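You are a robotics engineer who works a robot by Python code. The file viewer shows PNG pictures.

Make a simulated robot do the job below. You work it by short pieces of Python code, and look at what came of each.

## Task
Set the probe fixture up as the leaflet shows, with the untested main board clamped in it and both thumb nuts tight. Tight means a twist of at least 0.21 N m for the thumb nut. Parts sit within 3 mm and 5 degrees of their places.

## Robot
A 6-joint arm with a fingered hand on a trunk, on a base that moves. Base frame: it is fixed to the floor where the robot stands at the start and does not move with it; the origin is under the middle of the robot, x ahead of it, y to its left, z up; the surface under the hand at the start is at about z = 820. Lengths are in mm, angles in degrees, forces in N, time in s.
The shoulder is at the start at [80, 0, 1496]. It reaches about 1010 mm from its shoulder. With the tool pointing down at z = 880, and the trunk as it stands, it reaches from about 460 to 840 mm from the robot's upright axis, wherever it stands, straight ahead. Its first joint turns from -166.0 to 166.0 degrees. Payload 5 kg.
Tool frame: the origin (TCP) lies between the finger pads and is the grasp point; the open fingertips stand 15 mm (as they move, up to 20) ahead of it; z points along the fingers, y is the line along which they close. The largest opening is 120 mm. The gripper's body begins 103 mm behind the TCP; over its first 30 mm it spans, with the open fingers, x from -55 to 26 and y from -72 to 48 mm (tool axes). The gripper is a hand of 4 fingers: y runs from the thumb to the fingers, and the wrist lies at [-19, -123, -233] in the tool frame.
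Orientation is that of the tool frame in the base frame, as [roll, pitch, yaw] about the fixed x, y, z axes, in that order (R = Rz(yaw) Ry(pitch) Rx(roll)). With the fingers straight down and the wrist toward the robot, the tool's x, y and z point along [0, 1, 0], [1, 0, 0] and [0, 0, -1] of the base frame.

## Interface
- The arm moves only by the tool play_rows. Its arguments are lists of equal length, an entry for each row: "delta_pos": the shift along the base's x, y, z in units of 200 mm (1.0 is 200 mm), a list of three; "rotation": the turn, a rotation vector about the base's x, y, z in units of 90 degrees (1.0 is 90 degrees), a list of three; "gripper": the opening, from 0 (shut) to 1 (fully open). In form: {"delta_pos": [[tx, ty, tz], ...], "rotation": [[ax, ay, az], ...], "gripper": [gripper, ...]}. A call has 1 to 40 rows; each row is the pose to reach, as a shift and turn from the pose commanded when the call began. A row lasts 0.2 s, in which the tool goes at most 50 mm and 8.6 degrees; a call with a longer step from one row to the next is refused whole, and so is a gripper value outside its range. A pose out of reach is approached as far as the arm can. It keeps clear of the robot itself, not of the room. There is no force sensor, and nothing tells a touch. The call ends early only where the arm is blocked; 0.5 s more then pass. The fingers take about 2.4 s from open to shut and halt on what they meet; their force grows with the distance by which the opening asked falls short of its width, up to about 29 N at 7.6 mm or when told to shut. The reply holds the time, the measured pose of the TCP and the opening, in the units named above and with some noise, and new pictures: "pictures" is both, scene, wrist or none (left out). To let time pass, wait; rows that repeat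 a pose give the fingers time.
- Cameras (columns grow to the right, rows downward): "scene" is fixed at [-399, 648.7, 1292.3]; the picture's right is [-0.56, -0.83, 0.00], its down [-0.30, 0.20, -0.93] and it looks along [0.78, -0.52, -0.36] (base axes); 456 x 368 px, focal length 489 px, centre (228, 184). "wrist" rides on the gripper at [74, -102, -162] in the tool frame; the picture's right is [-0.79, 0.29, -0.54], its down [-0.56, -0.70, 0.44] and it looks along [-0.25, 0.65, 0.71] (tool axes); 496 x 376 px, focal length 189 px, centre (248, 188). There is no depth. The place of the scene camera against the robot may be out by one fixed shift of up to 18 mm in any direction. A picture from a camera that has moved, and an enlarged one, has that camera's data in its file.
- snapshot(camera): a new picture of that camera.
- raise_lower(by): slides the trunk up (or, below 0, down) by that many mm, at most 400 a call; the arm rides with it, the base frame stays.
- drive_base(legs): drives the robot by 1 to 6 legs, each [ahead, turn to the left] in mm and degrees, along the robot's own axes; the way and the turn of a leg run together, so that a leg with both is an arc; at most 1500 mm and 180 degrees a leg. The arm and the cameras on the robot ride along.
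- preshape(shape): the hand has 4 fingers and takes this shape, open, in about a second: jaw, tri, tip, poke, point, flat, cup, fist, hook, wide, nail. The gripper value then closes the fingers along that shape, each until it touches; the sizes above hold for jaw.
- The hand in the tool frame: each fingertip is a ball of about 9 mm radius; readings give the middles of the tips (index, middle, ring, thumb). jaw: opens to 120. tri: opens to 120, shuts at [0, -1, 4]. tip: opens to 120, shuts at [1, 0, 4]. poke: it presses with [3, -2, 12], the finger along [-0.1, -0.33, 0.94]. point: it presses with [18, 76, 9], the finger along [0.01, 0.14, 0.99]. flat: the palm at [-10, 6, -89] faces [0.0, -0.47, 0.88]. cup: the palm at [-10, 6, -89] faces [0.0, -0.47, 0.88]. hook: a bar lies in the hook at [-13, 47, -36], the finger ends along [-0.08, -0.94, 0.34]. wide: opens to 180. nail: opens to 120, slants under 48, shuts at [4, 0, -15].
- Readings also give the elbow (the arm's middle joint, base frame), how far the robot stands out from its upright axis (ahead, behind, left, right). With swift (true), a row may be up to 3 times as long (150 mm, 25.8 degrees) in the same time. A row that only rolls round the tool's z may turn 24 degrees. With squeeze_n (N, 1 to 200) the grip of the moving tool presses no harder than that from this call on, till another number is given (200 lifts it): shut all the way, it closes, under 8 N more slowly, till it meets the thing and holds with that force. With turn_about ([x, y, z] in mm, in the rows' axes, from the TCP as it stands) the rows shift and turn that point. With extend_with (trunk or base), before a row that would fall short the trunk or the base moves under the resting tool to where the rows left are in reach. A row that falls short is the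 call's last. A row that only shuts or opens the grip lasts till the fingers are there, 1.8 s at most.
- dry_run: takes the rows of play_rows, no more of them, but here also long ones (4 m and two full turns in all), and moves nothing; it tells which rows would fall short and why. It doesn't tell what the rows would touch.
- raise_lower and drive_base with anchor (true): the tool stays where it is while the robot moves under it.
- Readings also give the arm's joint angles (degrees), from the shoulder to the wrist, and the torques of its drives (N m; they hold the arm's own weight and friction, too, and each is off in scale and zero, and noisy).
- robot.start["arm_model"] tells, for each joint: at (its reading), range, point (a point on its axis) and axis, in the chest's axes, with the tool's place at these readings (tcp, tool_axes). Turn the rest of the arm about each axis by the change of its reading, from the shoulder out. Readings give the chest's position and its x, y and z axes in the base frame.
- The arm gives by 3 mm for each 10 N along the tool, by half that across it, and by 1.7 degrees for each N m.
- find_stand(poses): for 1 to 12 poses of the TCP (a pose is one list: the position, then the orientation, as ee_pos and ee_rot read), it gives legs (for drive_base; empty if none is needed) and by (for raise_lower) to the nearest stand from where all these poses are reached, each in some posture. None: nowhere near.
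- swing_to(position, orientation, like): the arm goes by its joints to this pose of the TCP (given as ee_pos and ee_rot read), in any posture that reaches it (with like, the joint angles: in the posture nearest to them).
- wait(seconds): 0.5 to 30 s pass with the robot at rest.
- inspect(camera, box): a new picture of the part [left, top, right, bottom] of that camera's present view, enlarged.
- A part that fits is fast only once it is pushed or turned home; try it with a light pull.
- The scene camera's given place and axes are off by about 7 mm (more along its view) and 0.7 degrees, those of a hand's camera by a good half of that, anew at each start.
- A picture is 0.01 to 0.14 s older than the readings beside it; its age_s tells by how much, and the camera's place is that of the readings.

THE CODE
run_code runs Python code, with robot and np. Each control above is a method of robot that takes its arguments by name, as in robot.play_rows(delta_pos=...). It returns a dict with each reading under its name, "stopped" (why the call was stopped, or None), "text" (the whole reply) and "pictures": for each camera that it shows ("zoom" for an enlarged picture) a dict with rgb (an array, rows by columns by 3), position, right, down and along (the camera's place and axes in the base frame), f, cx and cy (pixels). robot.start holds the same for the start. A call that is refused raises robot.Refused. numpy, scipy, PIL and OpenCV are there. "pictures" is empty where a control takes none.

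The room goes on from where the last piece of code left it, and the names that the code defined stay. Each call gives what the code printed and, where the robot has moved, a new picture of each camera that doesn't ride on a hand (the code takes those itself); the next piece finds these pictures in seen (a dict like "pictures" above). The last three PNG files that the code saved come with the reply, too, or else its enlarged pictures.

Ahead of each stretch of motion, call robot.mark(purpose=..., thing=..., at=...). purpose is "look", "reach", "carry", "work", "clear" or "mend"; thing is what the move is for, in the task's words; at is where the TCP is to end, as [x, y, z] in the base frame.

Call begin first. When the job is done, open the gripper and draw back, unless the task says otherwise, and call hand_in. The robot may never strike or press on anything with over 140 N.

Request:
begin()

```text
The code runs in /workdir/runs/start0.
time_s: 0.0
ee_pos: [591.8, 72.9, 1158.5]
ee_rot: [180.0, -0.1, 90.1]
gripper_width: 119.5
shape: jaw
fingertips: [[7.6, 67.7, 4.3], [-14.0, 69.0, 5.5], [-36.0, 69.2, 0.0], [0.1, -68.5, 1.2]]
joint angles: [-7.8, 20.0, 0.0, 127.3, -5.0, -110.4, 4.5]
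joint torques: [-0.8, 13.37, -0.05, 7.56, 0.08, 1.57, 0.01]
elbow: [252.0, 23.0, 1124.8]
trunk travel left (down, up): [-775.0, 65.0]
robot x, y, heading: [3.3, -3.2, 0.3]
stands out: [683.0, 296.0, 338.0, 338.0]
chest position: [0.2, -0.5, 1496.2]
chest axes: [[1.0, 0.0, -0.0001], [0.0, 1.0, 0.0], [0.0001, 0.0, 1.0]]
at 0 s; pictures: scene
```

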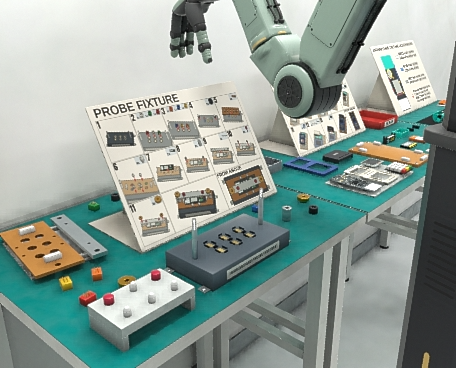

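```python
import json
print(robot.start.keys())
print({k:v for k,v in robot.start.items() if k not in ('pictures','text')})
from PIL import Image
def save(p,name,s=1):
    im=Image.fromarray(np.asarray(p['rgb']).astype(np.uint8))
    if s!=1: im=im.resize((int(im.width*s),int(im.height*s)),Image.LANCZOS)
    im.save(name)
r=robot.snapshot(camera='wrist')
w0=r['pictures']['wrist']
print({k:v for k,v in w0.items() if k!='rgb'})
save(w0,'w0.png',2)
r=robot.snapshot(camera='scene')
s0=r['pictures']['scene']
print({k:v for k,v in s0.items() if k!='rgb'})
save(s0,'s0.png',2.5)
r=robot.inspect(camera='scene',box=[80,80,285,255])
z=r['pictures']['zoom']; print(z['rgb'].shape,{k:v for k,v in z.items() if k!='rgb'})
save(z,'z0.png')
```

```text
dict_keys(['stopped', 'text', 'time_s', 'ee_pos', 'ee_rot', 'gripper_width', 'shape', 'fingertips', 'joint angles', 'joint torques', 'elbow', 'trunk travel left (down, up)', 'robot x, y, heading', 'stands out', 'chest position', 'chest axes', 'pictures', 'arm_model'])
{'stopped': None, 'time_s': 0.0, 'ee_pos': [591.8, 72.9, 1158.5], 'ee_rot': [180.0, -0.1, 90.1], 'gripper_width': 119.5, 'shape': 'jaw', 'fingertips': [[7.6, 67.7, 4.3], [-14.0, 69.0, 5.5], [-36.0, 69.2, 0.0], [0.1, -68.5, 1.2]], 'joint angles': [-7.8, 20.0, 0.0, 127.3, -5.0, -110.4, 4.5], 'joint torques': [-0.8, 13.37, -0.05, 7.56, 0.08, 1.57, 0.01], 'elbow': [252.0, 23.0, 1124.8], 'trunk travel left (down, up)': [-775.0, 65.0], 'robot x, y, heading': [3.3, -3.2, 0.3], 'stands out': [683.0, 296.0, 338.0, 338.0], 'chest position': [0.2, -0.5, 1496.2], 'chest axes': [[1.0, 0.0, -0.0001], [0.0, 1.0, 0.0], [0.0001, 0.0, 1.0]], 'arm_model': {'at': [-7.85, 19.96, 0.0, 127.29, -5.05, -110.43, 4.47], 'range': [[-164.0, 164.0], [-66.0, 124.0], [0.0, 0.0], [2.0, 147.0], [-164.0, 164.0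], [-115.0, 115.0], [-172.0, 172.0]], 'point': [[79.9, 0.0, 105.1], [79.9, 0.0, 0.1], [121.2, 5.7, -114.7], [253.6, 23.9, -369.3], [344.2, 36.4, -298.8], [468.0, 53.4, -104.4], [510.1, 53.4, -160.3]], 'axis': [[0.0001, 0.0, -1.0], [0.1365, -0.9906, 0.0], [0.0, 0.0, 0.0], [0.1365, -0.9906, 0.0], [0.5357, 0.0738, 0.8412], [0.0627, -0.9969, 0.0476], [0.6021, -0.0003, -0.7984]], 'slides': [False, False, False, False, False, False, False], 'tcp': [591.0, 72.8, -337.3], 'tool_axes': [[-0.0004, 1.0, -0.0006], [1.0, 0.0004, 0.0004], [0.0004, -0.0006, -1.0]]}}
{'position': array([ 489.3,  145.4, 1321. ]), 'right': array([ 0.2871, -0.7894,  0.5426]), 'down': array([-0.6987, -0.5601, -0.4451]), 'along': array([ 0.6552, -0.2513, -0.7125]), 'f': 188.7, 'cx': 248.0, 'cy': 188.0, 'age_s': 0.05}
{'position': array([-399. ,  648.7, 1292.3]), 'right': array([-0.5578, -0.83  ,  0.    ]), 'down': array([-0.2952,  0.1984, -0.9346]), 'along': array([ 0.7757, -0.5213, -0.3556]), 'f': 489.1, 'cx': 228.0, 'cy': 184.0, 'age_s': 0.089}
(368, 456, 3) {'position': array([-399. ,  648.7, 1292.3]), 'right': array([-0.5578, -0.83  ,  0.    ]), 'down': array([-0.2952,  0.1984, -0.9346]), 'along': array([ 0.7757, -0.5213, -0.3556]), 'f': 1028.6, 'cx': 323.7, 'cy': 218.7, 'age_s': 0.089}
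at 0 s; pictures: w0.png, s0.png, z0.png
```

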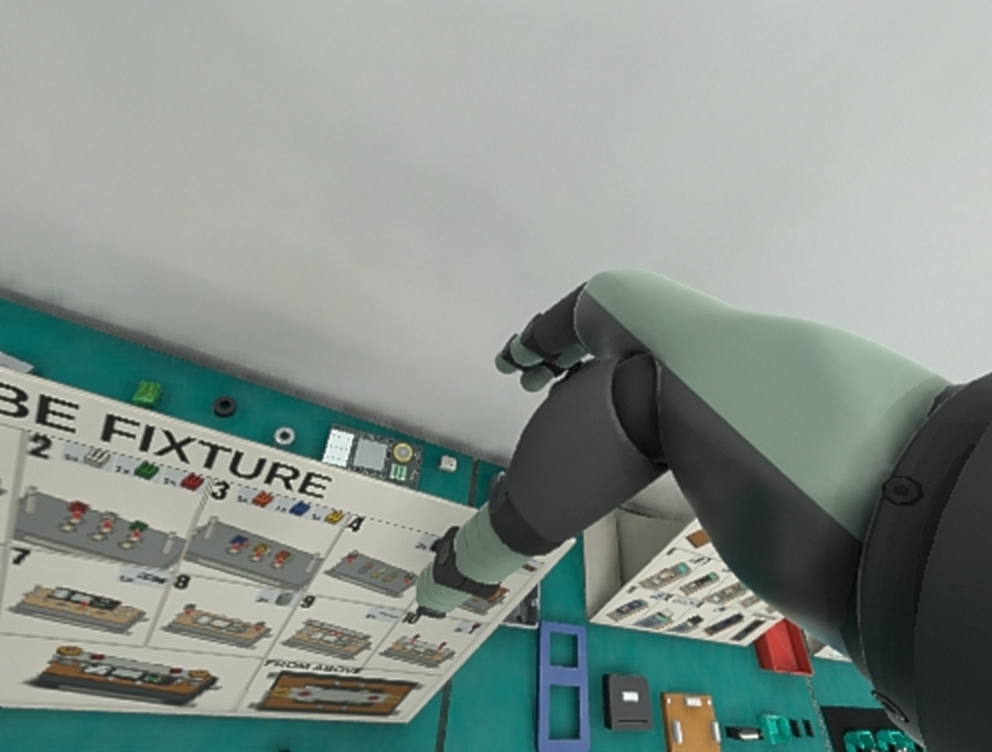

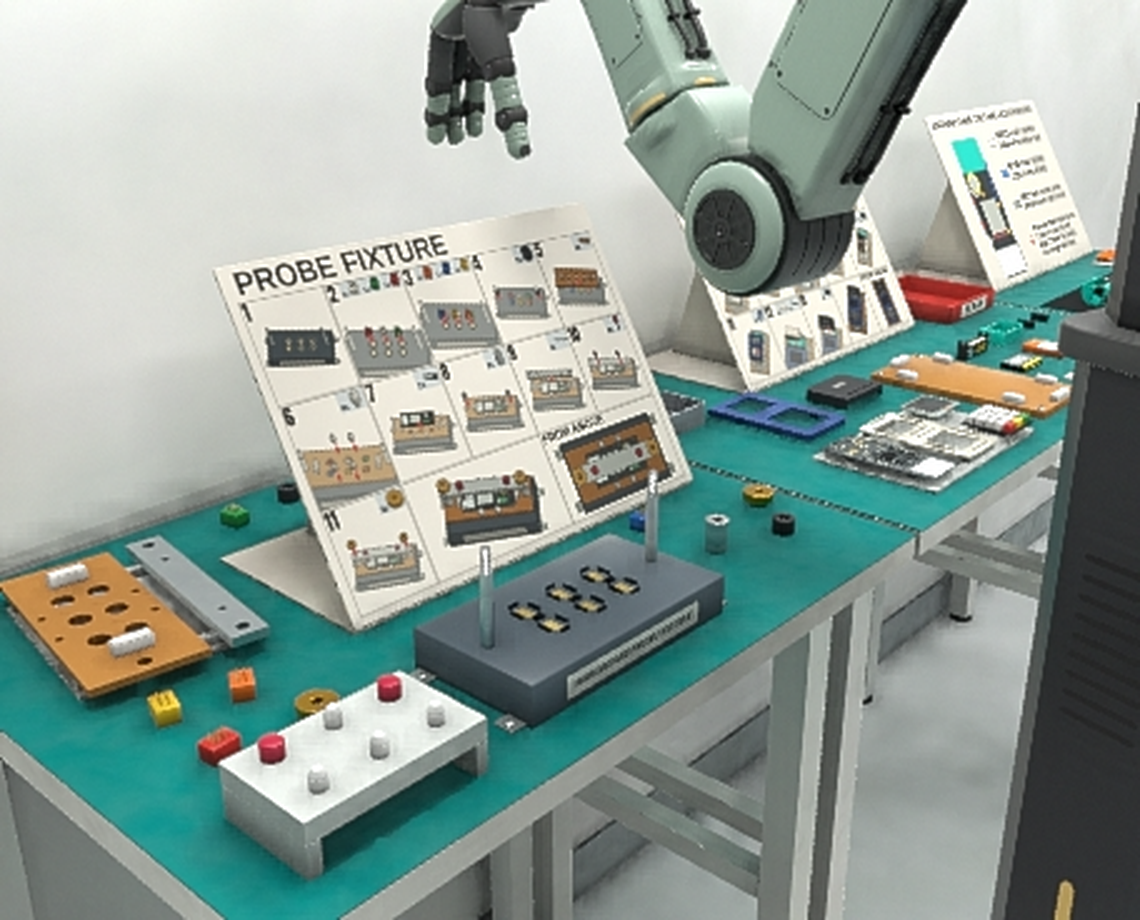

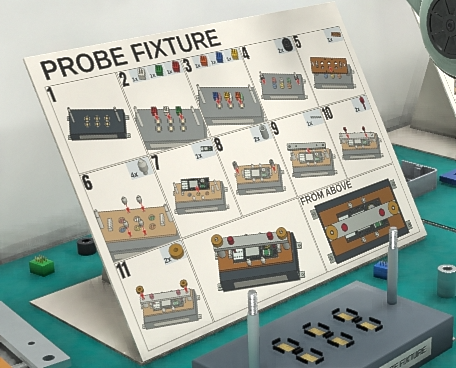

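```python
import cv2
def zoom(cam,box):
    return robot.inspect(camera=cam,box=[float(b) for b in box])['pictures']['zoom']
def mosaic(cam,box,k=6):
    # builds a virtual picture at k times
    base=robot.snapshot(camera=cam)['pictures'][cam]
    H,W=base['rgb'].shape[:2]
    l,t,r,b=box
    out=np.zeros((int((b-t)*k),int((r-l)*k),3),np.float32); wt=np.zeros(out.shape[:2],np.float32)
    F=base['f']*k; CX=(base['cx']-l)*k; CY=(base['cy']-t)*k
    tw,th=W/k,H/k
    nx=max(1,int(np.ceil((r-l-tw)/(tw*0.94)))+1); ny=max(1,int(np.ceil((b-t-th)/(th*0.94)))+1)
    for x in np.linspace(l,max(l,r-tw),nx):
        for y in np.linspace(t,max(t,b-th),ny):
            x0=min(x,W-tw); y0=min(y,H-th)
            z=zoom(cam,[x0,y0,x0+tw,y0+th])
            s=F/z['f']
            M=np.array([[s,0,CX-s*z['cx']+0.5*s-0.5],[0,s,CY-s*z['cy']+0.5*s-0.5]])
            im=cv2.warpAffine(z['rgb'].astype(np.float32),M,out.shape[1::-1],flags=cv2.INTER_LINEAR)
            m=cv2.warpAffine(np.ones(z['rgb'].shape[:2],np.float32),M,out.shape[1::-1])
            out+=im; wt+=m
    out/=np.maximum(wt,1e-3)[...,None]
    p=dict(base); p.update(rgb=np.clip(out,0,255).astype(np.uint8),f=F,cx=CX,cy=CY)
    return p
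L=mosaic('scene',[80,75,285,260])
save(L,'L.png')
```

```text
at 0 s; pictures: L.png
```

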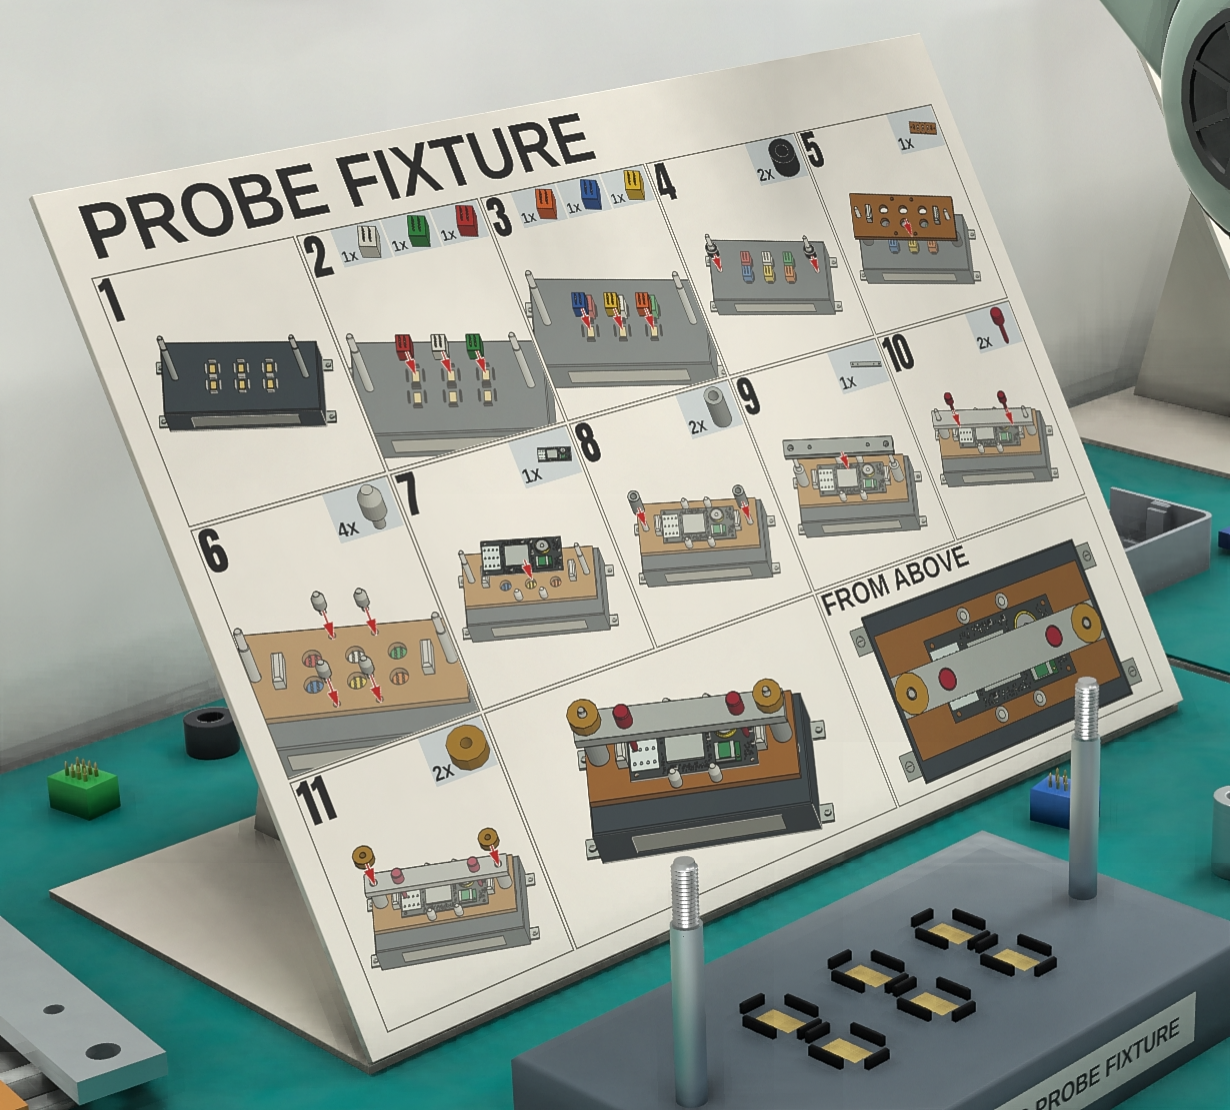

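```python
A=mosaic('scene',[0,185,210,368]); save(A,'A.png')
B=mosaic('scene',[150,150,340,310]); save(B,'B.png')
C=mosaic('scene',[250,30,456,230]); save(C,'C.png')
```

```text
at 0 s; pictures: A.png, B.png, C.png
```

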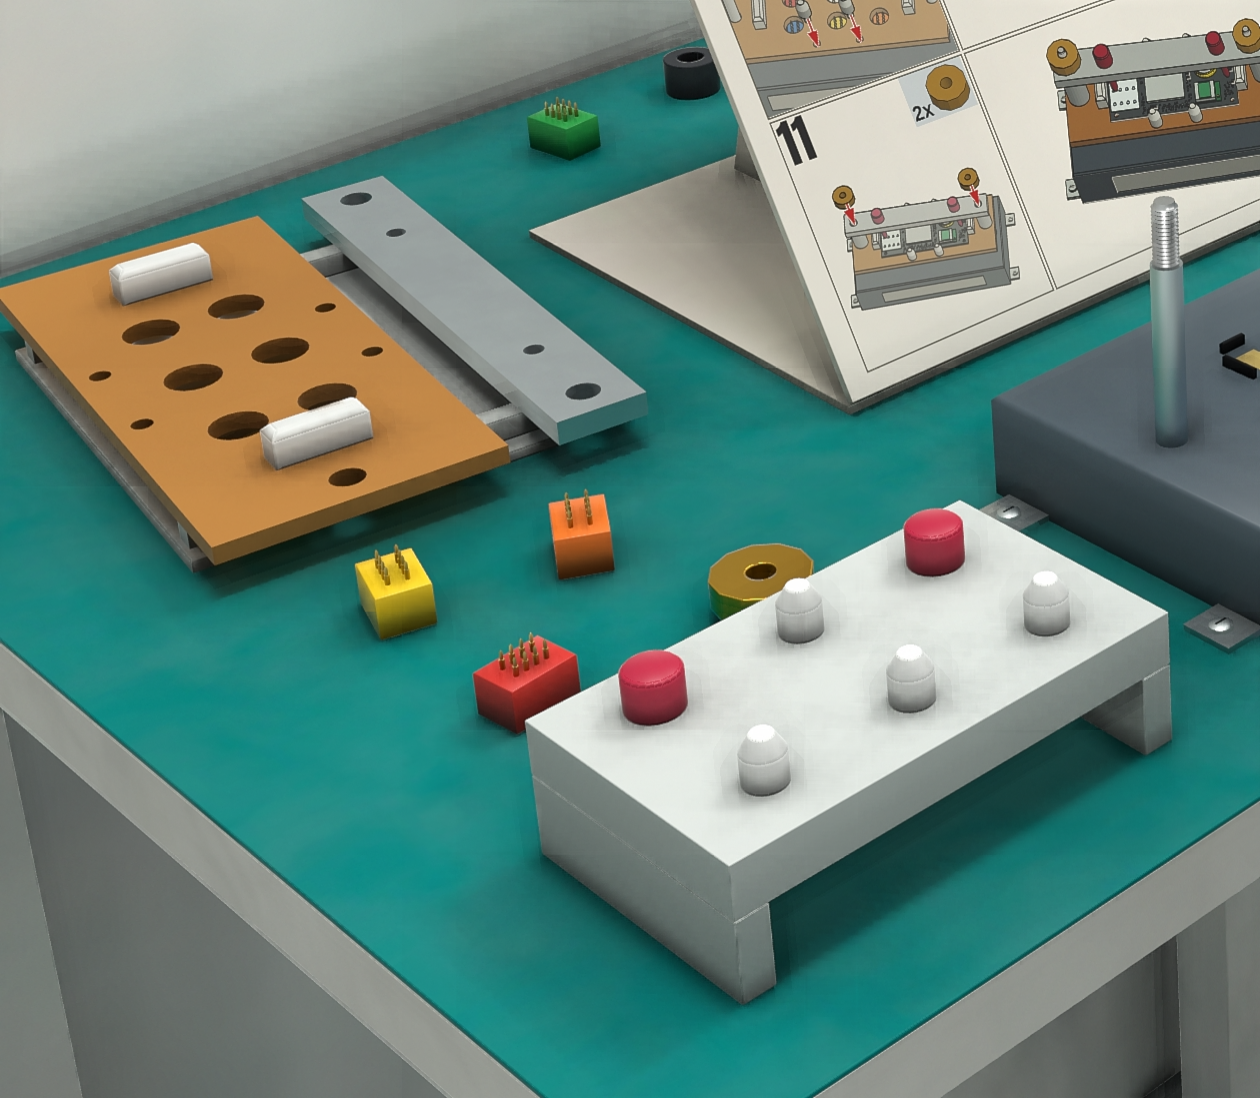

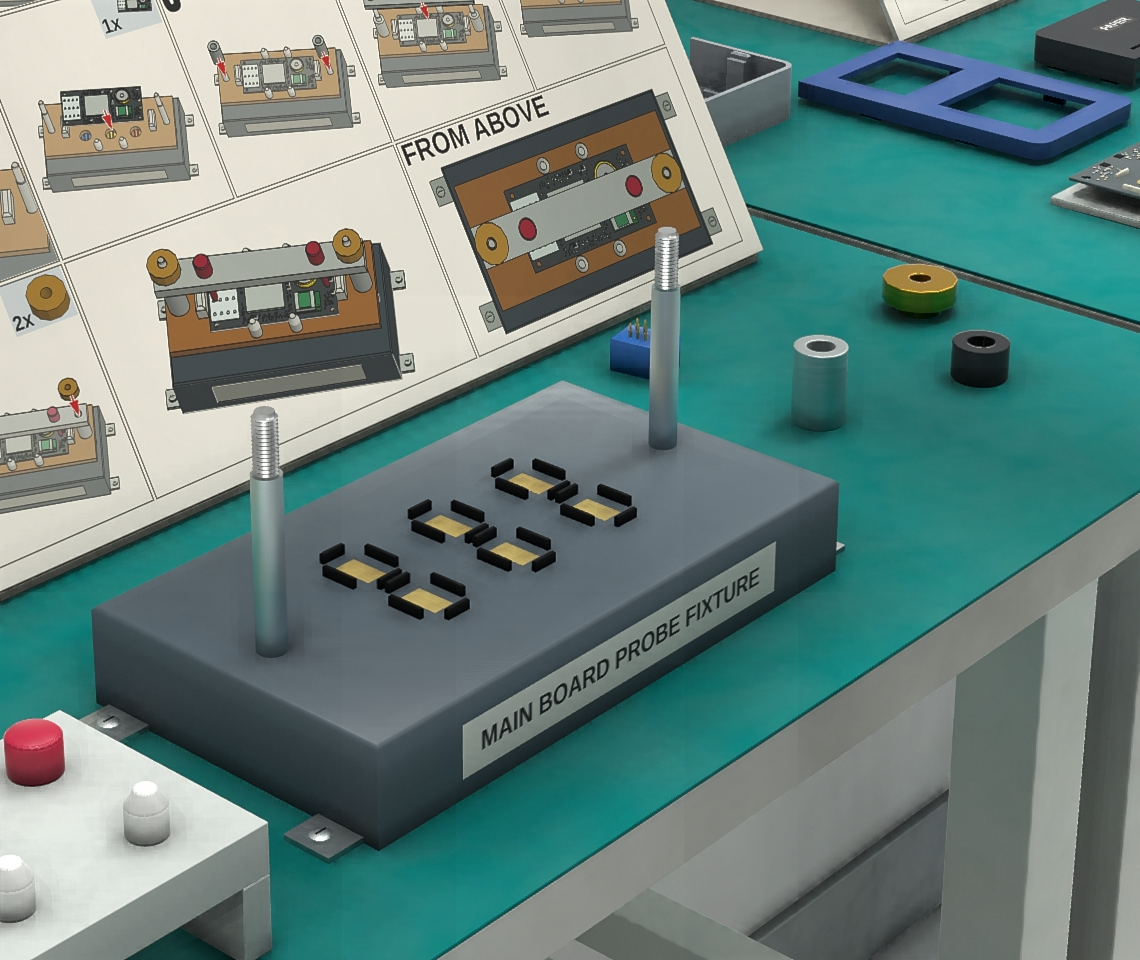

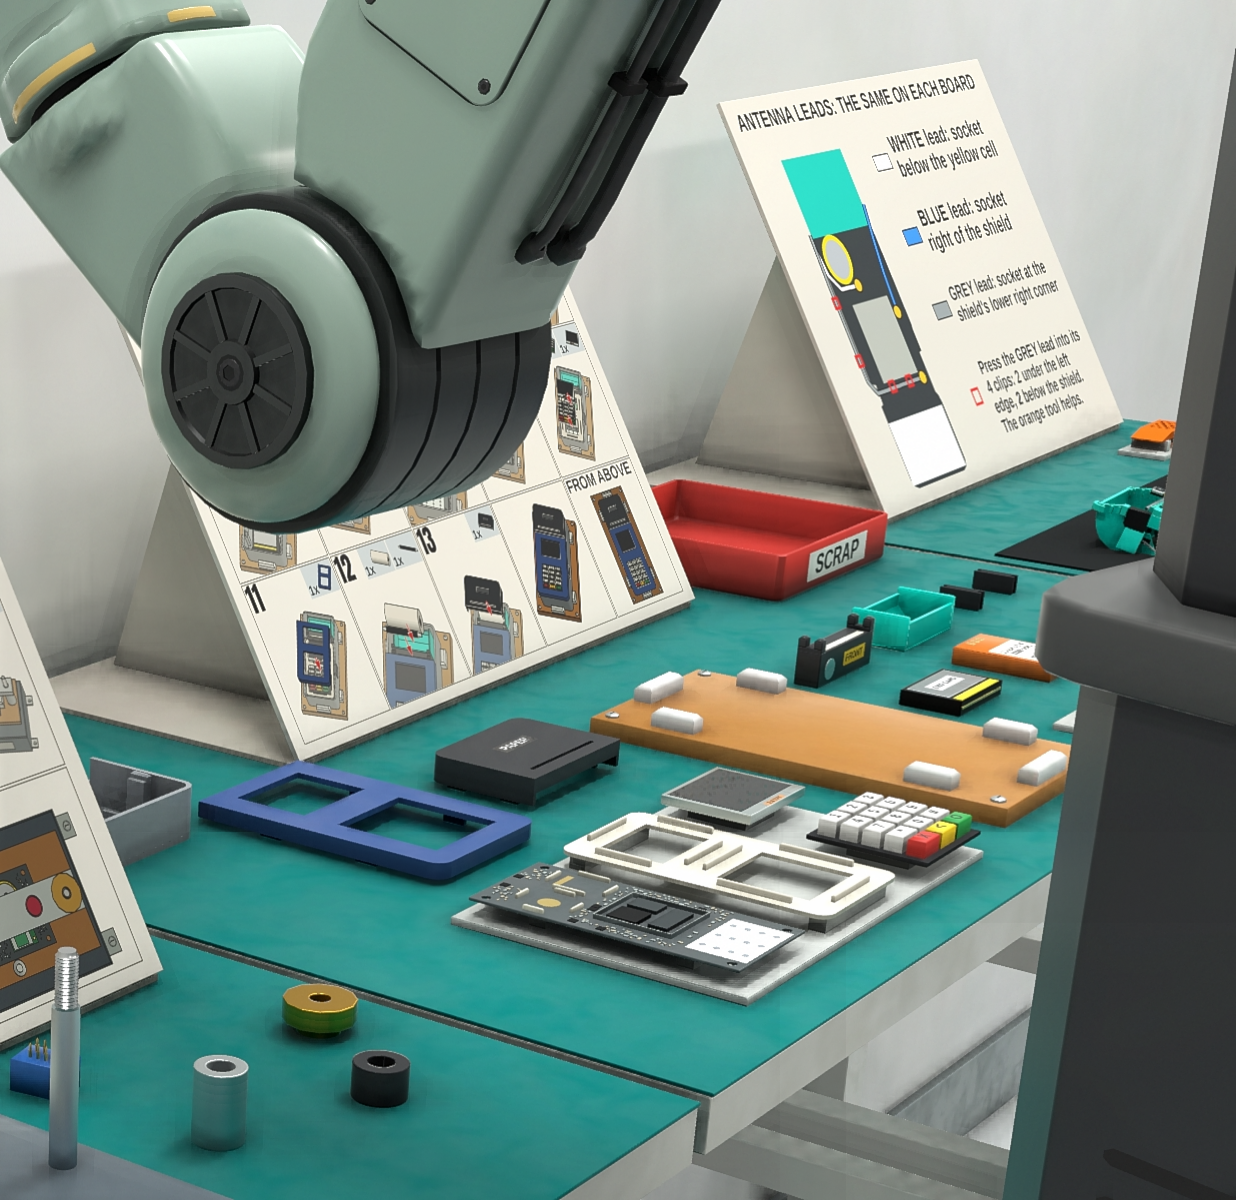

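```python
def ray(p,u,v):
    d=np.array(p['along'])+np.array(p['right'])*(u-p['cx'])/p['f']+np.array(p['down'])*(v-p['cy'])/p['f']
    return np.array(p['position'],float),d/np.linalg.norm(d)
def onz(p,u,v,z):
    o,d=ray(p,u,v); return o+d*(z-o[2])/d[2]
def proj(p,X):
    X=np.asarray(X,float)-np.array(p['position'])
    zc=X@np.array(p['along'])
    return np.stack([p['cx']+p['f']*(X@np.array(p['right']))/zc,p['cy']+p['f']*(X@np.array(p['down']))/zc],-1)
np.set_printoptions(precision=1,suppress=True,linewidth=160)
for n,p,uv in [('base corner near',B,(381,848)),('base corner left',B,(97,706)),('base corner right',B,(836,572)),('leaflet bl',L,(372,1072)),('leaflet br',L,(1182,712)),('leaflet foot',L,(50,895)),
  ('green',A,(565,145)),('blackA',A,(690,87)),('yellow',A,(397,615)),('orange',A,(583,555)),('red',A,(527,700)),('nut1',A,(762,600)),('rack c',A,(745,1003)),('rack r',A,(1150,755)),('rack l',A,(543,852)),('blue',B,(640,365)),('sleeve',B,(819,420)),('nut2',B,(919,305)),('blackB',B,(980,375)),('tray',A,(197,572)),('table edge',A,(0,640)),('te2',A,(540,1097)),('te3',A,(815,1097)),('te4',A,(1260,790)),('wall',A,(0,280)),('wall2',A,(690,40))]:
    print(n,onz(p,*uv,820))
W=mosaic('wrist',[0,140,290,376],k=5); save(W,'W.png')
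```

```text
base corner near [213.8 267.  820. ]
base corner left [330.1 298.3 820. ]
base corner right [269.   48.8 820. ]
leaflet bl [404.8 313.3 820. ]
leaflet br [ 502.5 -109.5  820. ]
leaflet foot [595.9 355.9 820. ]
green [669.3 316.5 820. ]
blackA [698.6 252.4 820. ]
yellow [367.3 474.  820. ]
orange [368.8 417.7 820. ]
red [304.5 456.9 820. ]
nut1 [315.5 382.7 820. ]
rack c [154.  455.5 820. ]
rack r [186.  326.3 820. ]
rack l [236.5 476.  820. ]
blue [444.7  -0.3 820. ]
sleeve [365.8 -25.7 820. ]
nut2 [ 429.  -133.3  820. ]
blackB [ 362.5 -105.2  820. ]
tray [423.8 516.5 820. ]
table edge [417.8 572.4 820. ]
te2 [150.3 506.7 820. ]
te3 [115.4 454.7 820. ]
te4 [156.3 309.9 820. ]
wall [665.7 527.1 820. ]
wall2 [749.  232.3 820. ]
at 0 s; pictures: W.png
```

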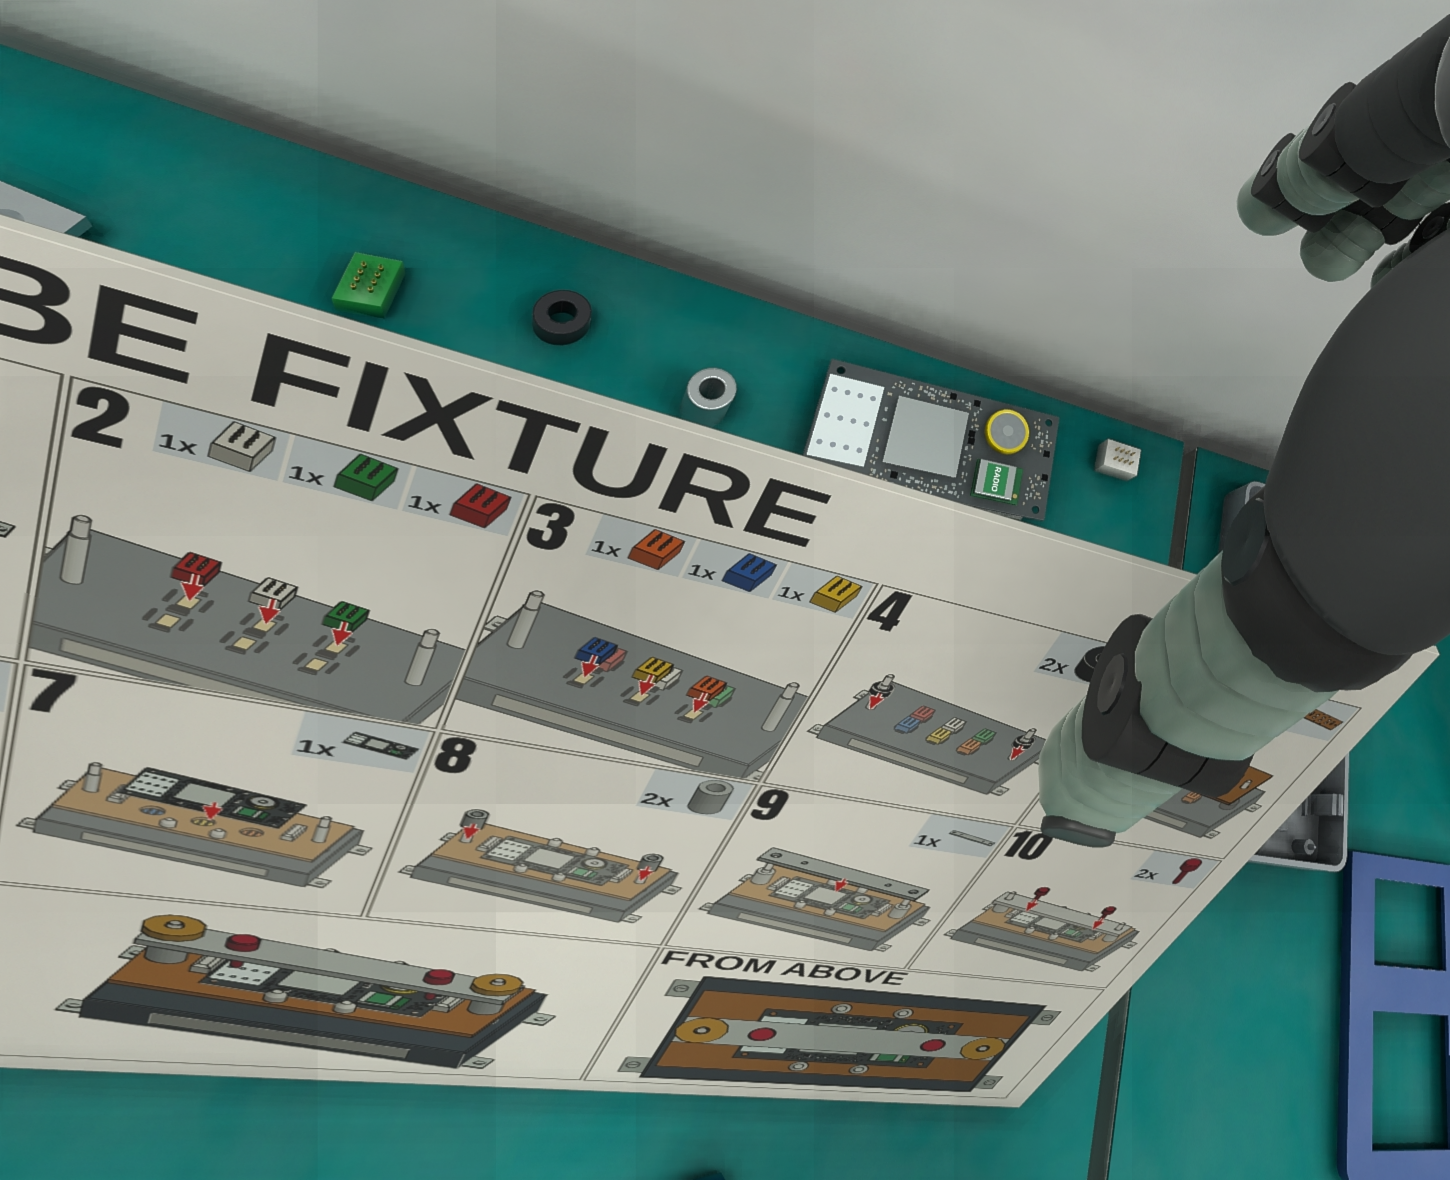

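```python
def tri(obs):
    Am=np.zeros((3,3)); b=np.zeros(3); rs=[]
    for p,u,v in obs:
        o,d=ray(p,u,v); M=np.eye(3)-np.outer(d,d); Am+=M; b+=M@o; rs.append((o,M))
    X=np.linalg.solve(Am,b)
    return X,[round(float(np.linalg.norm(M@(X-o))),1) for o,M in rs]
print('green top',tri([(A,564,117),(W,369,278)]))
print('black top',tri([(A,690,58),(W,562,314)]))
print('leaf br',tri([(L,1182,703),(W,1020,1106)]))
print('leaf tr',tri([(L,920,33),(W,1438,652)]))
print('nut pic L',tri([(L,911,693),(W,702,1030)]))
print('nut pic R',tri([(L,1088,623),(W,982,1048)]))
print('cell2 tl',tri([(L,297,237),(W,70,377)]))
print('cell4 tl',tri([(L,646,164),(W,878,585)]))
print('blue frame corner',tri([(C,200,803),(W,1352,853)]))
for n,uv,z in [('green',(369,278),832),('black',(562,314),834),('sleeve',(711,387),850),('b1',(832,361),830),('b2',(1059,417),830),('b3',(1045,519),830),('white',(1120,455),832),('wall',(0,35),820),('wall',(1180,440),820),('bench end',(1185,443),820),('bench end',(1090,1170),820)]:
    print(n,onz(W,*uv,z))
```

```text
green top (array([630.9, 324.3, 846.3]), [3.7, 3.7])
black top (array([655.6, 262.5, 848.4]), [4.4, 4.4])
leaf br (array([468.3, -79.1, 841.8]), [1.3, 1.3])
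leaf tr (array([ 602.3,  -38.7, 1102. ]), [1.2, 1.2])
nut pic L (array([459.9,  60.4, 880.4]), [0.4, 0.4])
nut pic R (array([480.9, -38.3, 881.5]), [1.5, 1.5])
cell2 tl (array([ 526.3,  263.3, 1068. ]), [5.1, 5.1])
cell4 tl (array([ 556.8,  112.5, 1073. ]), [2.5, 2.5])
blue frame corner (array([ 606.1, -212.6,  851.8]), [2.8, 2.8])
green [633.1 326.  832. ]
black [658.  261.9 834. ]
sleeve [656.4 190.5 850. ]
b1 [705.1 154.3 830. ]
b2 [745.2  33.6 830. ]
b3 [689.2  15.1 830. ]
white [743.8  -8.9 832. ]
wall [651.3 487.7 820. ]
wall [780.4 -45.  820. ]
bench end [780.5 -48.9 820. ]
bench end [ 457.3 -129.   820. ]
at 0 s; pictures: none, as the robot has not moved
```

```python
import time
H0=mosaic('scene',[150,0,400,125],k=5); save(H0,'H0.png')
W2=mosaic('wrist',[220,120,496,376],k=4); save(W2,'W2.png')
R0=mosaic('scene',[240,150,456,368],k=4); save(R0,'R0.png')
```

```text
at 0 s; pictures: H0.png, W2.png, R0.png
```

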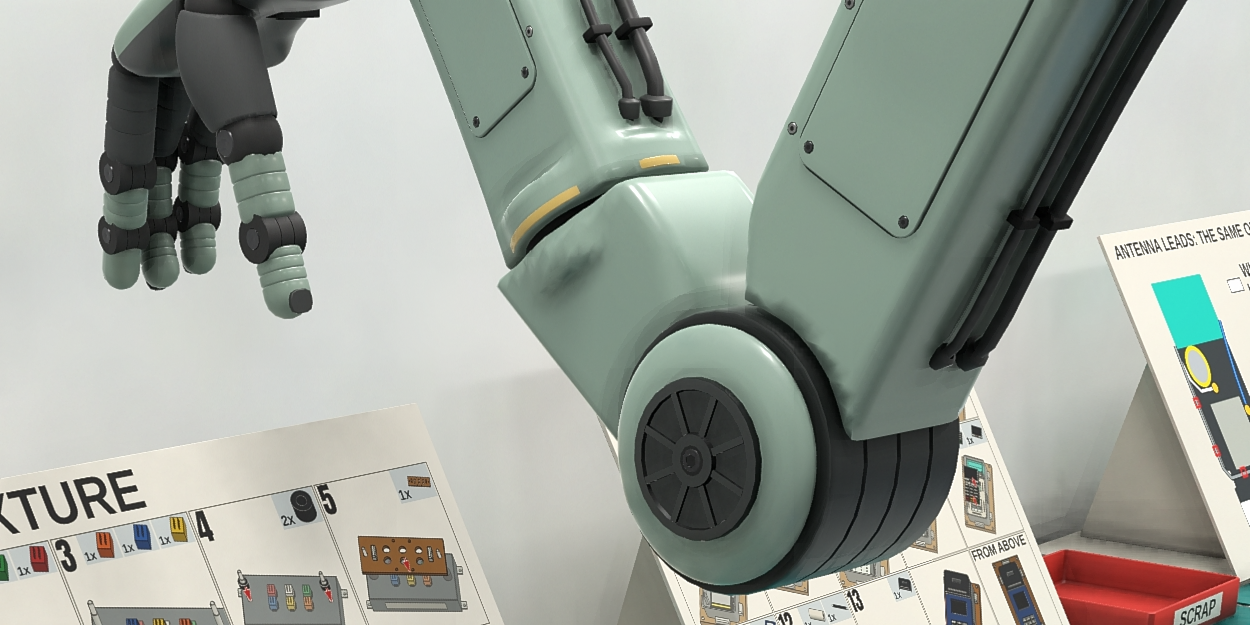

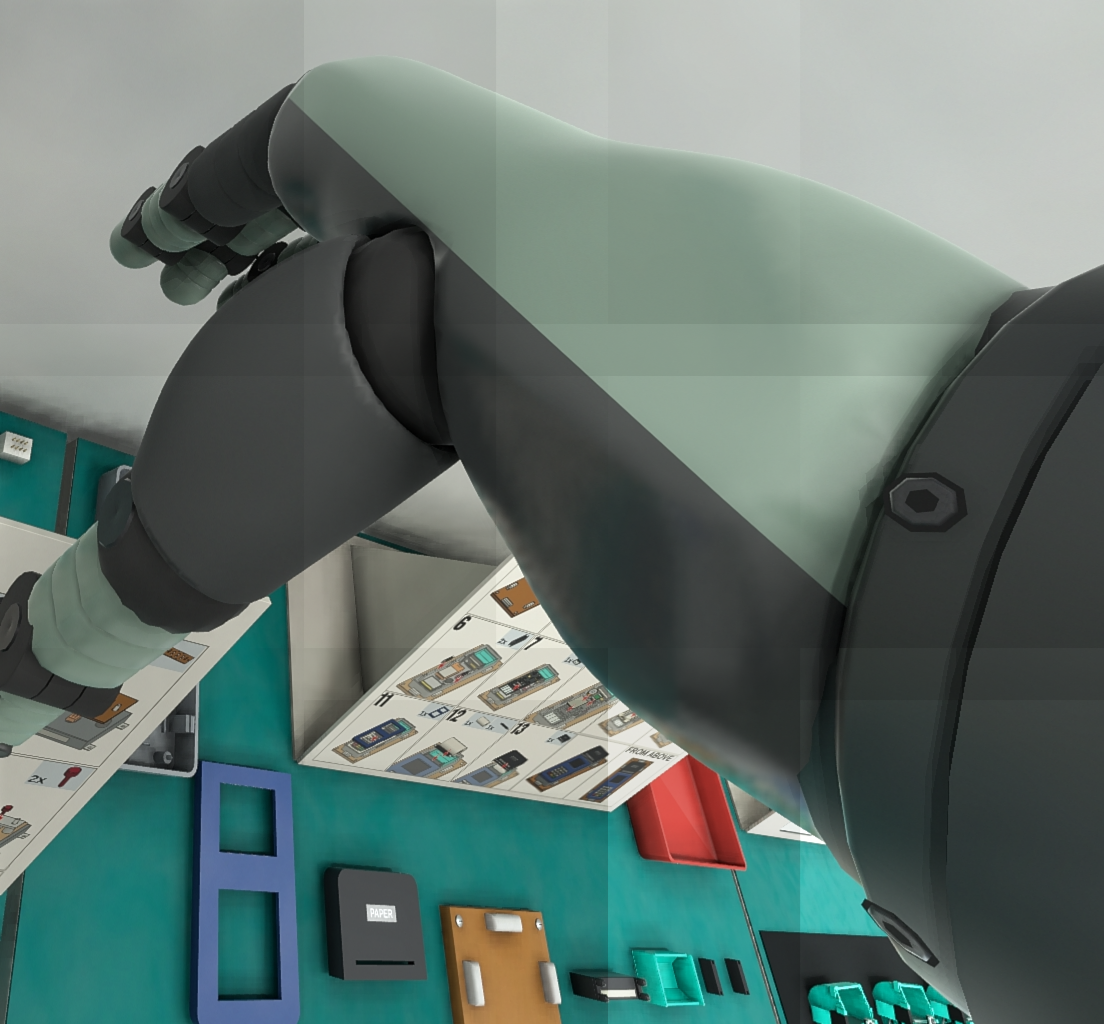

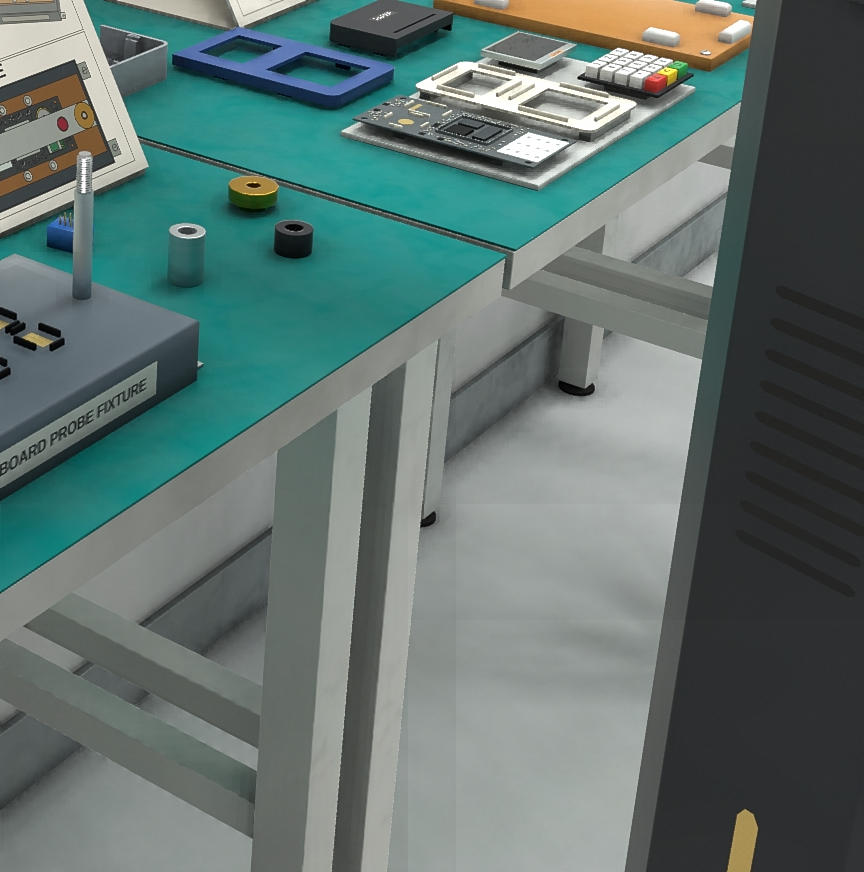

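```python
from scipy.spatial.transform import Rotation as Rot
from scipy.optimize import least_squares
am=robot.start['arm_model']
IDX=[0,1,3,4,5,6]
Q0=np.array(am['at'])[IDX]; QR=np.array(am['range'])[IDX]; AP=np.array(am['point'])[IDX]; AX=np.array(am['axis'])[IDX]; AX/=np.linalg.norm(AX,axis=1)[:,None]
TCP0=np.array(am['tcp']); RT0=Rot.from_matrix(np.array(am['tool_axes']).T).as_matrix()
def rv(a,deg):
    th=np.radians(deg); K=np.array([[0,-a[2],a[1]],[a[2],0,-a[0]],[-a[1],a[0],0]]); return np.eye(3)+np.sin(th)*K+(1-np.cos(th))*K@K
def fk(q,full=False):
    R=np.eye(3); t=np.zeros(3); pts=[]; axs=[]
    for i in range(6):
        pts.append(R@AP[i]+t); axs.append(R@AX[i])
        Ri=rv(AX[i],q[i]-Q0[i]); t=R@(AP[i]-Ri@AP[i])+t; R=R@Ri
    if full: return R@TCP0+t,R@RT0,np.array(pts),np.array(axs)
    return R@TCP0+t,R@RT0
def RPY(r): return Rot.from_euler('xyz',r,degrees=True).as_matrix()
def toRPY(R): return Rot.from_matrix(R).as_euler('xyz',degrees=True)
st=robot.start
Rt=RPY(st['ee_rot']); Pt=np.array(st['ee_pos'])
tips=np.array(st['fingertips'])@Rt.T+Pt
print(proj(H0,tips), proj(H0,st['elbow']))
print(proj(W2,tips),proj(W,tips))
for q in ([0,0,0,0,0,0],[0,0,90,0,0,0]):
    p,R,pts,axs=fk(q,True); print(p,'\n',pts,'\n',np.round(axs,2))
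print(robot.find_stand(poses=[[280,187,880,180,0,90]])['text'])
```

```text
[[140.6 299.1]
 [179.  298.5]
 [218.  284. ]
 [306.  321.4]] [818.9 481.4]
[[141.1 246.3]
 [190.1 281.9]
 [249.8 310.5]
 [  7.2 703. ]] [[1276.3  207.9]
 [1337.6  252.3]
 [1412.2  288.2]
 [1109.   778.7]]
[   37.9    19.5 -1006.8] 
 [[  79.9    0.   105.1]
 [  79.9    0.     0.1]
 [ 118.6   -0.  -407. ]
 [  79.8   -0.  -515.7]
 [  79.9   -0.1 -746.8]
 [  79.9   -0.  -816.8]] 
 [[ 0.  0. -1.]
 [-0. -1. -0.]
 [-0. -1. -0.]
 [ 0. -0. -1.]
 [-0. -1. -0.]
 [ 0.  0. -1.]]
[ 718.5   19.4 -487.6] 
 [[  79.9    0.   105.1]
 [  79.9    0.     0.1]
 [ 118.6   -0.  -407. ]
 [ 227.4   -0.  -445.7]
 [ 458.5   -0.1 -445.7]
 [ 528.5   -0.1 -445.7]] 
 [[ 0.  0. -1.]
 [-0. -1. -0.]
 [-0. -1. -0.]
 [ 1. -0.  0.]
 [-0. -1. -0.]
 [ 1. -0.  0.]]
legs: []
by: 0.0
at 0 s; pictures: scene
```

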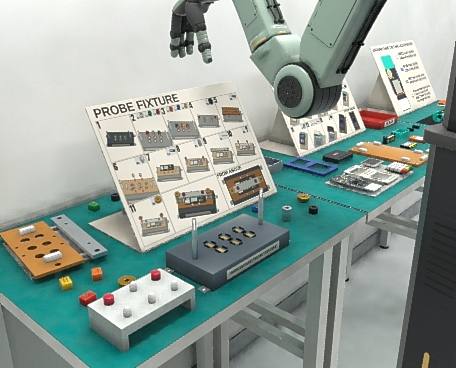

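```python
for i in range(4):
    r=robot.snapshot(camera='wrist')
    print({k:v for k,v in r.items() if k not in('pictures','text')}, r['pictures']['wrist']['position'])
print(r['text'])
d=robot.dry_run(delta_pos=[[(280-591.8)/200,(187-73)/200,(880-1158)/200]],rotation=[[0,0,0]],gripper=[1])
print(d['text']); print(d.keys())
```

```text
{'stopped': None, 'taken': ''} [ 489.3  145.4 1321. ]
{'stopped': None, 'taken': ''} [ 489.3  145.4 1321. ]
{'stopped': None, 'taken': ''} [ 489.3  145.4 1321. ]
{'stopped': None, 'taken': ''} [ 489.3  145.4 1321. ]
taken
would fall short: row 1 (row 1: the arm would meet the robot's body; short by 177.0 mm and 0.0 degrees; another posture of the arm reaches the last pose; with extend_with the robot looks for a place from which the rows are in reach)
fingertips at the last pose, as now bent (base frame): [[347.0, 195.0, 876.0], [348.0, 173.0, 875.0], [348.0, 151.0, 880.0], [210.0, 187.0, 878.0]]
dict_keys(['stopped', 'text', 'would fall short', 'fingertips at the last pose, as now bent (base frame)', 'pictures'])
at 0 s; pictures: scene
```

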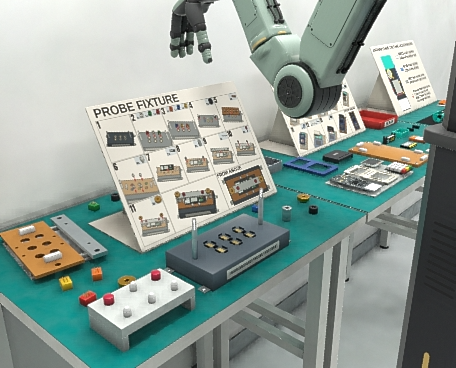

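```python
def camR(p): return np.array([p['right'],p['down'],p['along']]).T
def adj(p,x):
    # x: rotvec (deg, camera axes), shift (camera axes)
    R=camR(p); R2=R@Rot.from_rotvec(np.radians(x[:3])).as_matrix()
    q=dict(p); q.update(right=R2[:,0],down=R2[:,1],along=R2[:,2],position=np.array(p['position'])+R@x[3:6]); return q
pairs=[((A,564,117),(W,369,278)),((A,690,58),(W,562,314)),((L,1182,703),(W,1020,1106)),((L,920,33),(W,1438,652)),((L,911,693),(W,702,1030)),((L,1088,623),(W,982,1048)),
 ((L,297,237),(W,70,377)),((L,646,164),(W,878,585)),((L,480,198),(W,533,495)),((L,947,679),(W,762,1033)),((L,1053,635),(W,933,1044)),((C,200,803),(W,1352,853)),((C,1001,799),None)]
pairs=[p for p in pairs if p[1]]
tipobs=[(H0,0,121,270),(H0,1,161,271),(H0,2,198,257),(H0,3,287,296)]
tipw=[(W,0,1267,205),(W,1,1335,245),(W,3,1090,780)]
def res(x):
    xs,xw=x[:6],x[6:12]; out=[]
    for (a,ua,va),(b,ub,vb) in pairs:
        a2,b2=adj(a,xs),adj(b,xw); X,_=tri([(a2,ua,va),(b2,ub,vb)])
        out+=list((proj(a2,X)-[ua,va])/2)+list((proj(b2,X)-[ub,vb])/2)
    for p,i,u,v in tipobs: out+=list((proj(adj(p,xs),tips[i])-[u,v])/2.5)
    for p,i,u,v in tipw: out+=list((proj(adj(p,xw),tips[i])-[u,v])/10)
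    out+=list(xs[:3]/0.45)+list(xs[3:]/10)+list(xw[:3]/0.3)+list(xw[3:]/2.5)
    return np.array(out)
sol=least_squares(res,np.zeros(12)); XS,XW=sol.x[:6],sol.x[6:]
print(np.round(sol.x,2).tolist(),sol.cost)
for (a,ua,va),(b,ub,vb) in pairs: print(tri([(adj(a,XS),ua,va),(adj(b,XW),ub,vb)]))
A_,B_,C_,L_,R_=[adj(p,XS) for p in (A,B,C,L,R0)]; W_=adj(W,XW)
ZT=820
e1=onz(A_,815,1097,ZT); e2=onz(C_,697,1105,ZT); print(e1,e2)
U=(e2-e1)/np.linalg.norm(e2-e1); V=np.array([-U[1],U[0],0]); print(np.round(U,4).tolist(),np.degrees(np.arctan2(V[1],V[0])))
uv=lambda X: np.array([X@U,X@V,X[2]])
for n,p,c,z in [('front edge',C_,(697,1105),ZT),('base near',B_,(381,848),ZT),('base left',B_,(97,706),ZT),('base right',B_,(836,572),ZT),('leaf bl',L_,(372,1072),ZT),('leaf br',L_,(1182,712),ZT),('foot',L_,(50,895),ZT),('left edge',A_,(0,640),ZT),('rear edge',A_,(0,280),ZT),('rear2',A_,(690,40),ZT),('rear w',W_,(0,45),ZT),('rear w2',W_,(1183,443),ZT),('skirt',R_,(0,808),0),('skirt',R_,(450,455),0),('rear leg',R_,(428,520),0),('rear leg2',R_,(576,390),0),
  ('green',W_,(369,278),832),('black',W_,(562,314),834),('sleeve',W_,(711,387),850),('b1',W_,(832,361),830),('b2',W_,(1059,417),830),('b3',W_,(1045,519),830),('white',W_,(1120,455),832),('leaf2 bl',C_,(303,762),ZT),('leaf2 br',C_,(693,603),ZT)]:
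    print(n,uv(onz(p,*c,z)))
print('leaf tr',uv(tri([(L_,920,33),(W_,1438,652)])[0]))
```

```text
[-0.46, 0.06, 0.19, 5.61, 1.22, 8.16, -0.21, 0.18, -0.11, 2.21, -0.0, -0.63] 6.050194074384615
(array([631.4, 319.9, 837. ]), [0.5, 0.5])
(array([657.1, 257.6, 837.7]), [0.6, 0.6])
(array([467.4, -88.8, 828.4]), [0.4, 0.4])
(array([ 611.1,  -55.2, 1086.7]), [0.3, 0.3])
(array([458.2,  53.8, 868.5]), [0.1, 0.1])
(array([480.2, -47.5, 868.3]), [0.5, 0.5])
(array([ 525.2,  259.7, 1059.6]), [0.2, 0.2])
(array([ 559.1,  105.3, 1060.3]), [0.1, 0.1])
(array([ 542.4,  182.5, 1060.2]), [0.0, 0.0])
(array([462.6,  34.1, 868.3]), [0.1, 0.1])
(array([476.4, -27.4, 868.8]), [0.1, 0.1])
(array([ 610.8, -228.9,  834.7]), [0.1, 0.1])
[106.7 451.3 820. ] [ 266.3 -184.6  820. ]
[0.2433, -0.97, 0.0] 14.081090778979904
front edge [243.8 213.4 820. ]
base near [-211.  260.  820.]
base left [-213.2  377.5  820. ]
base right [  6.7 258.2 820. ]
leaf bl [-209.8  451.5  820. ]
leaf br [208.1 437.9 820. ]
foot [-205.1  641.7  820. ]
left edge [-451.4  528.7  820. ]
rear edge [-349.8  750.5  820. ]
rear2 [-53.6 753.7 820. ]
rear w [-307.9  745.4  820. ]
rear w2 [241.1 743.6 820. ]
skirt [444.  755.5   0. ]
skirt [1327.3  755.8    0. ]
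rear leg [1172.7  701.     0. ]
rear leg2 [1595.3  712.1    0. ]
green [-158.5  692.5  832. ]
black [-90.1 701.  834. ]
sleeve [-21.3 682.1 850. ]
b1 [ 26.  720.5 830. ]
b2 [153.3 729.9 830. ]
b3 [157.6 670.9 830. ]
white [194.4 718.2 832. ]
leaf2 bl [493.5 560.2 820. ]
leaf2 br [910.  557.5 820. ]
leaf tr [ 202.3  579.3 1086.7]
at 0 s; pictures: none, as the robot has not moved
```

```python
from PIL import ImageDraw
def BX(u,v,z): return U*u+V*v+np.array([0,0,z])
def rect(p,u0,u1,v0,v1,z,k=5,grid=10,name=None,marks=()):
    us=np.arange(u0,u1,1/k)+0.5/k; vs=np.arange(v1,v0,-1/k)-0.5/k
    uu,vv=np.meshgrid(us,vs); X=uu[...,None]*U+vv[...,None]*V+np.array([0,0,z])
    px=proj(p,X).astype(np.float32)-0.5
    im=cv2.remap(np.asarray(p['rgb']),px[...,0],px[...,1],cv2.INTER_CUBIC)
    I=Image.fromarray(im); d=ImageDraw.Draw(I)
    if grid:
        for u in np.arange(np.ceil(u0/grid)*grid,u1,grid):
            d.line([((u-u0)*k,0),((u-u0)*k,8)],fill=(255,255,0)); d.text(((u-u0)*k+2,8),str(int(u)),fill=(255,255,0))
            for v in np.arange(np.ceil(v0/grid)*grid,v1,grid): d.ellipse([(u-u0)*k-1,(v1-v)*k-1,(u-u0)*k+1,(v1-v)*k+1],fill=(255,0,255))
        for v in np.arange(np.ceil(v0/grid)*grid,v1,grid):
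            d.line([(0,(v1-v)*k),(8,(v1-v)*k)],fill=(255,255,0)); d.text((10,(v1-v)*k-5),str(int(v)),fill=(255,255,0))
    for m in marks:
        x,y=(m[0]-u0)*k,(v1-m[1])*k; d.line([(x-6,y),(x+6,y)],fill=(255,0,0)); d.line([(x,y-6),(x,y+6)],fill=(255,0,0))
    if name: I.save(name)
    return I
def height(p,bot,top,z0):
    X=onz(p,*bot,z0); o,d=ray(p,*top); t=((X-o)[:2]@d[:2])/(d[:2]@d[:2]); return (o+t*d)[2]-z0
print('base h',height(B_,(381,848),(379,745),ZT),height(B_,(836,572),(839,483),ZT))
hb=height(B_,(381,848),(379,745),ZT)
print('post',height(B_,(272,649),(264,412),ZT+hb),height(B_,(272,649),(267,476),ZT+hb),uv(onz(B_,272,649,ZT+hb)),uv(onz(B_,663,443,ZT+hb)))
print('red h',height(A_,(519,732),(518,690),ZT),'yellow',height(A_,(378,641),(376,597),ZT),'orange',height(A_,(560,579),(556,541),ZT))
print('rack h',height(A_,(745,1003),(730,866),ZT),'sleeve',height(B_,(819,419),(821,346),ZT),'black',height(B_,(979,375),(981,342),ZT))
rect(B_,-230,20,245,390,ZT+hb,k=5,name='r1.png')
rect(A_,-450,-260,320,480,ZT+14,k=6,name='r2.png')
rect(W_,-190,230,650,760,ZT+14,k=3.5,name='r3.png')
```

```text
base h 33.49113285072633 32.92607225196184
post 76.86841814305865 56.595946261068434 [-193.7  319.9  853.5] [ -9.3 319.6 853.5]
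red h 13.032470841493364 yellow 14.151338588526869 orange 12.774515314421024
rack h 38.92249846070524 sleeve 29.488762753646142 black 13.770061753381015
at 0 s; pictures: r1.png, r2.png, r3.png
```

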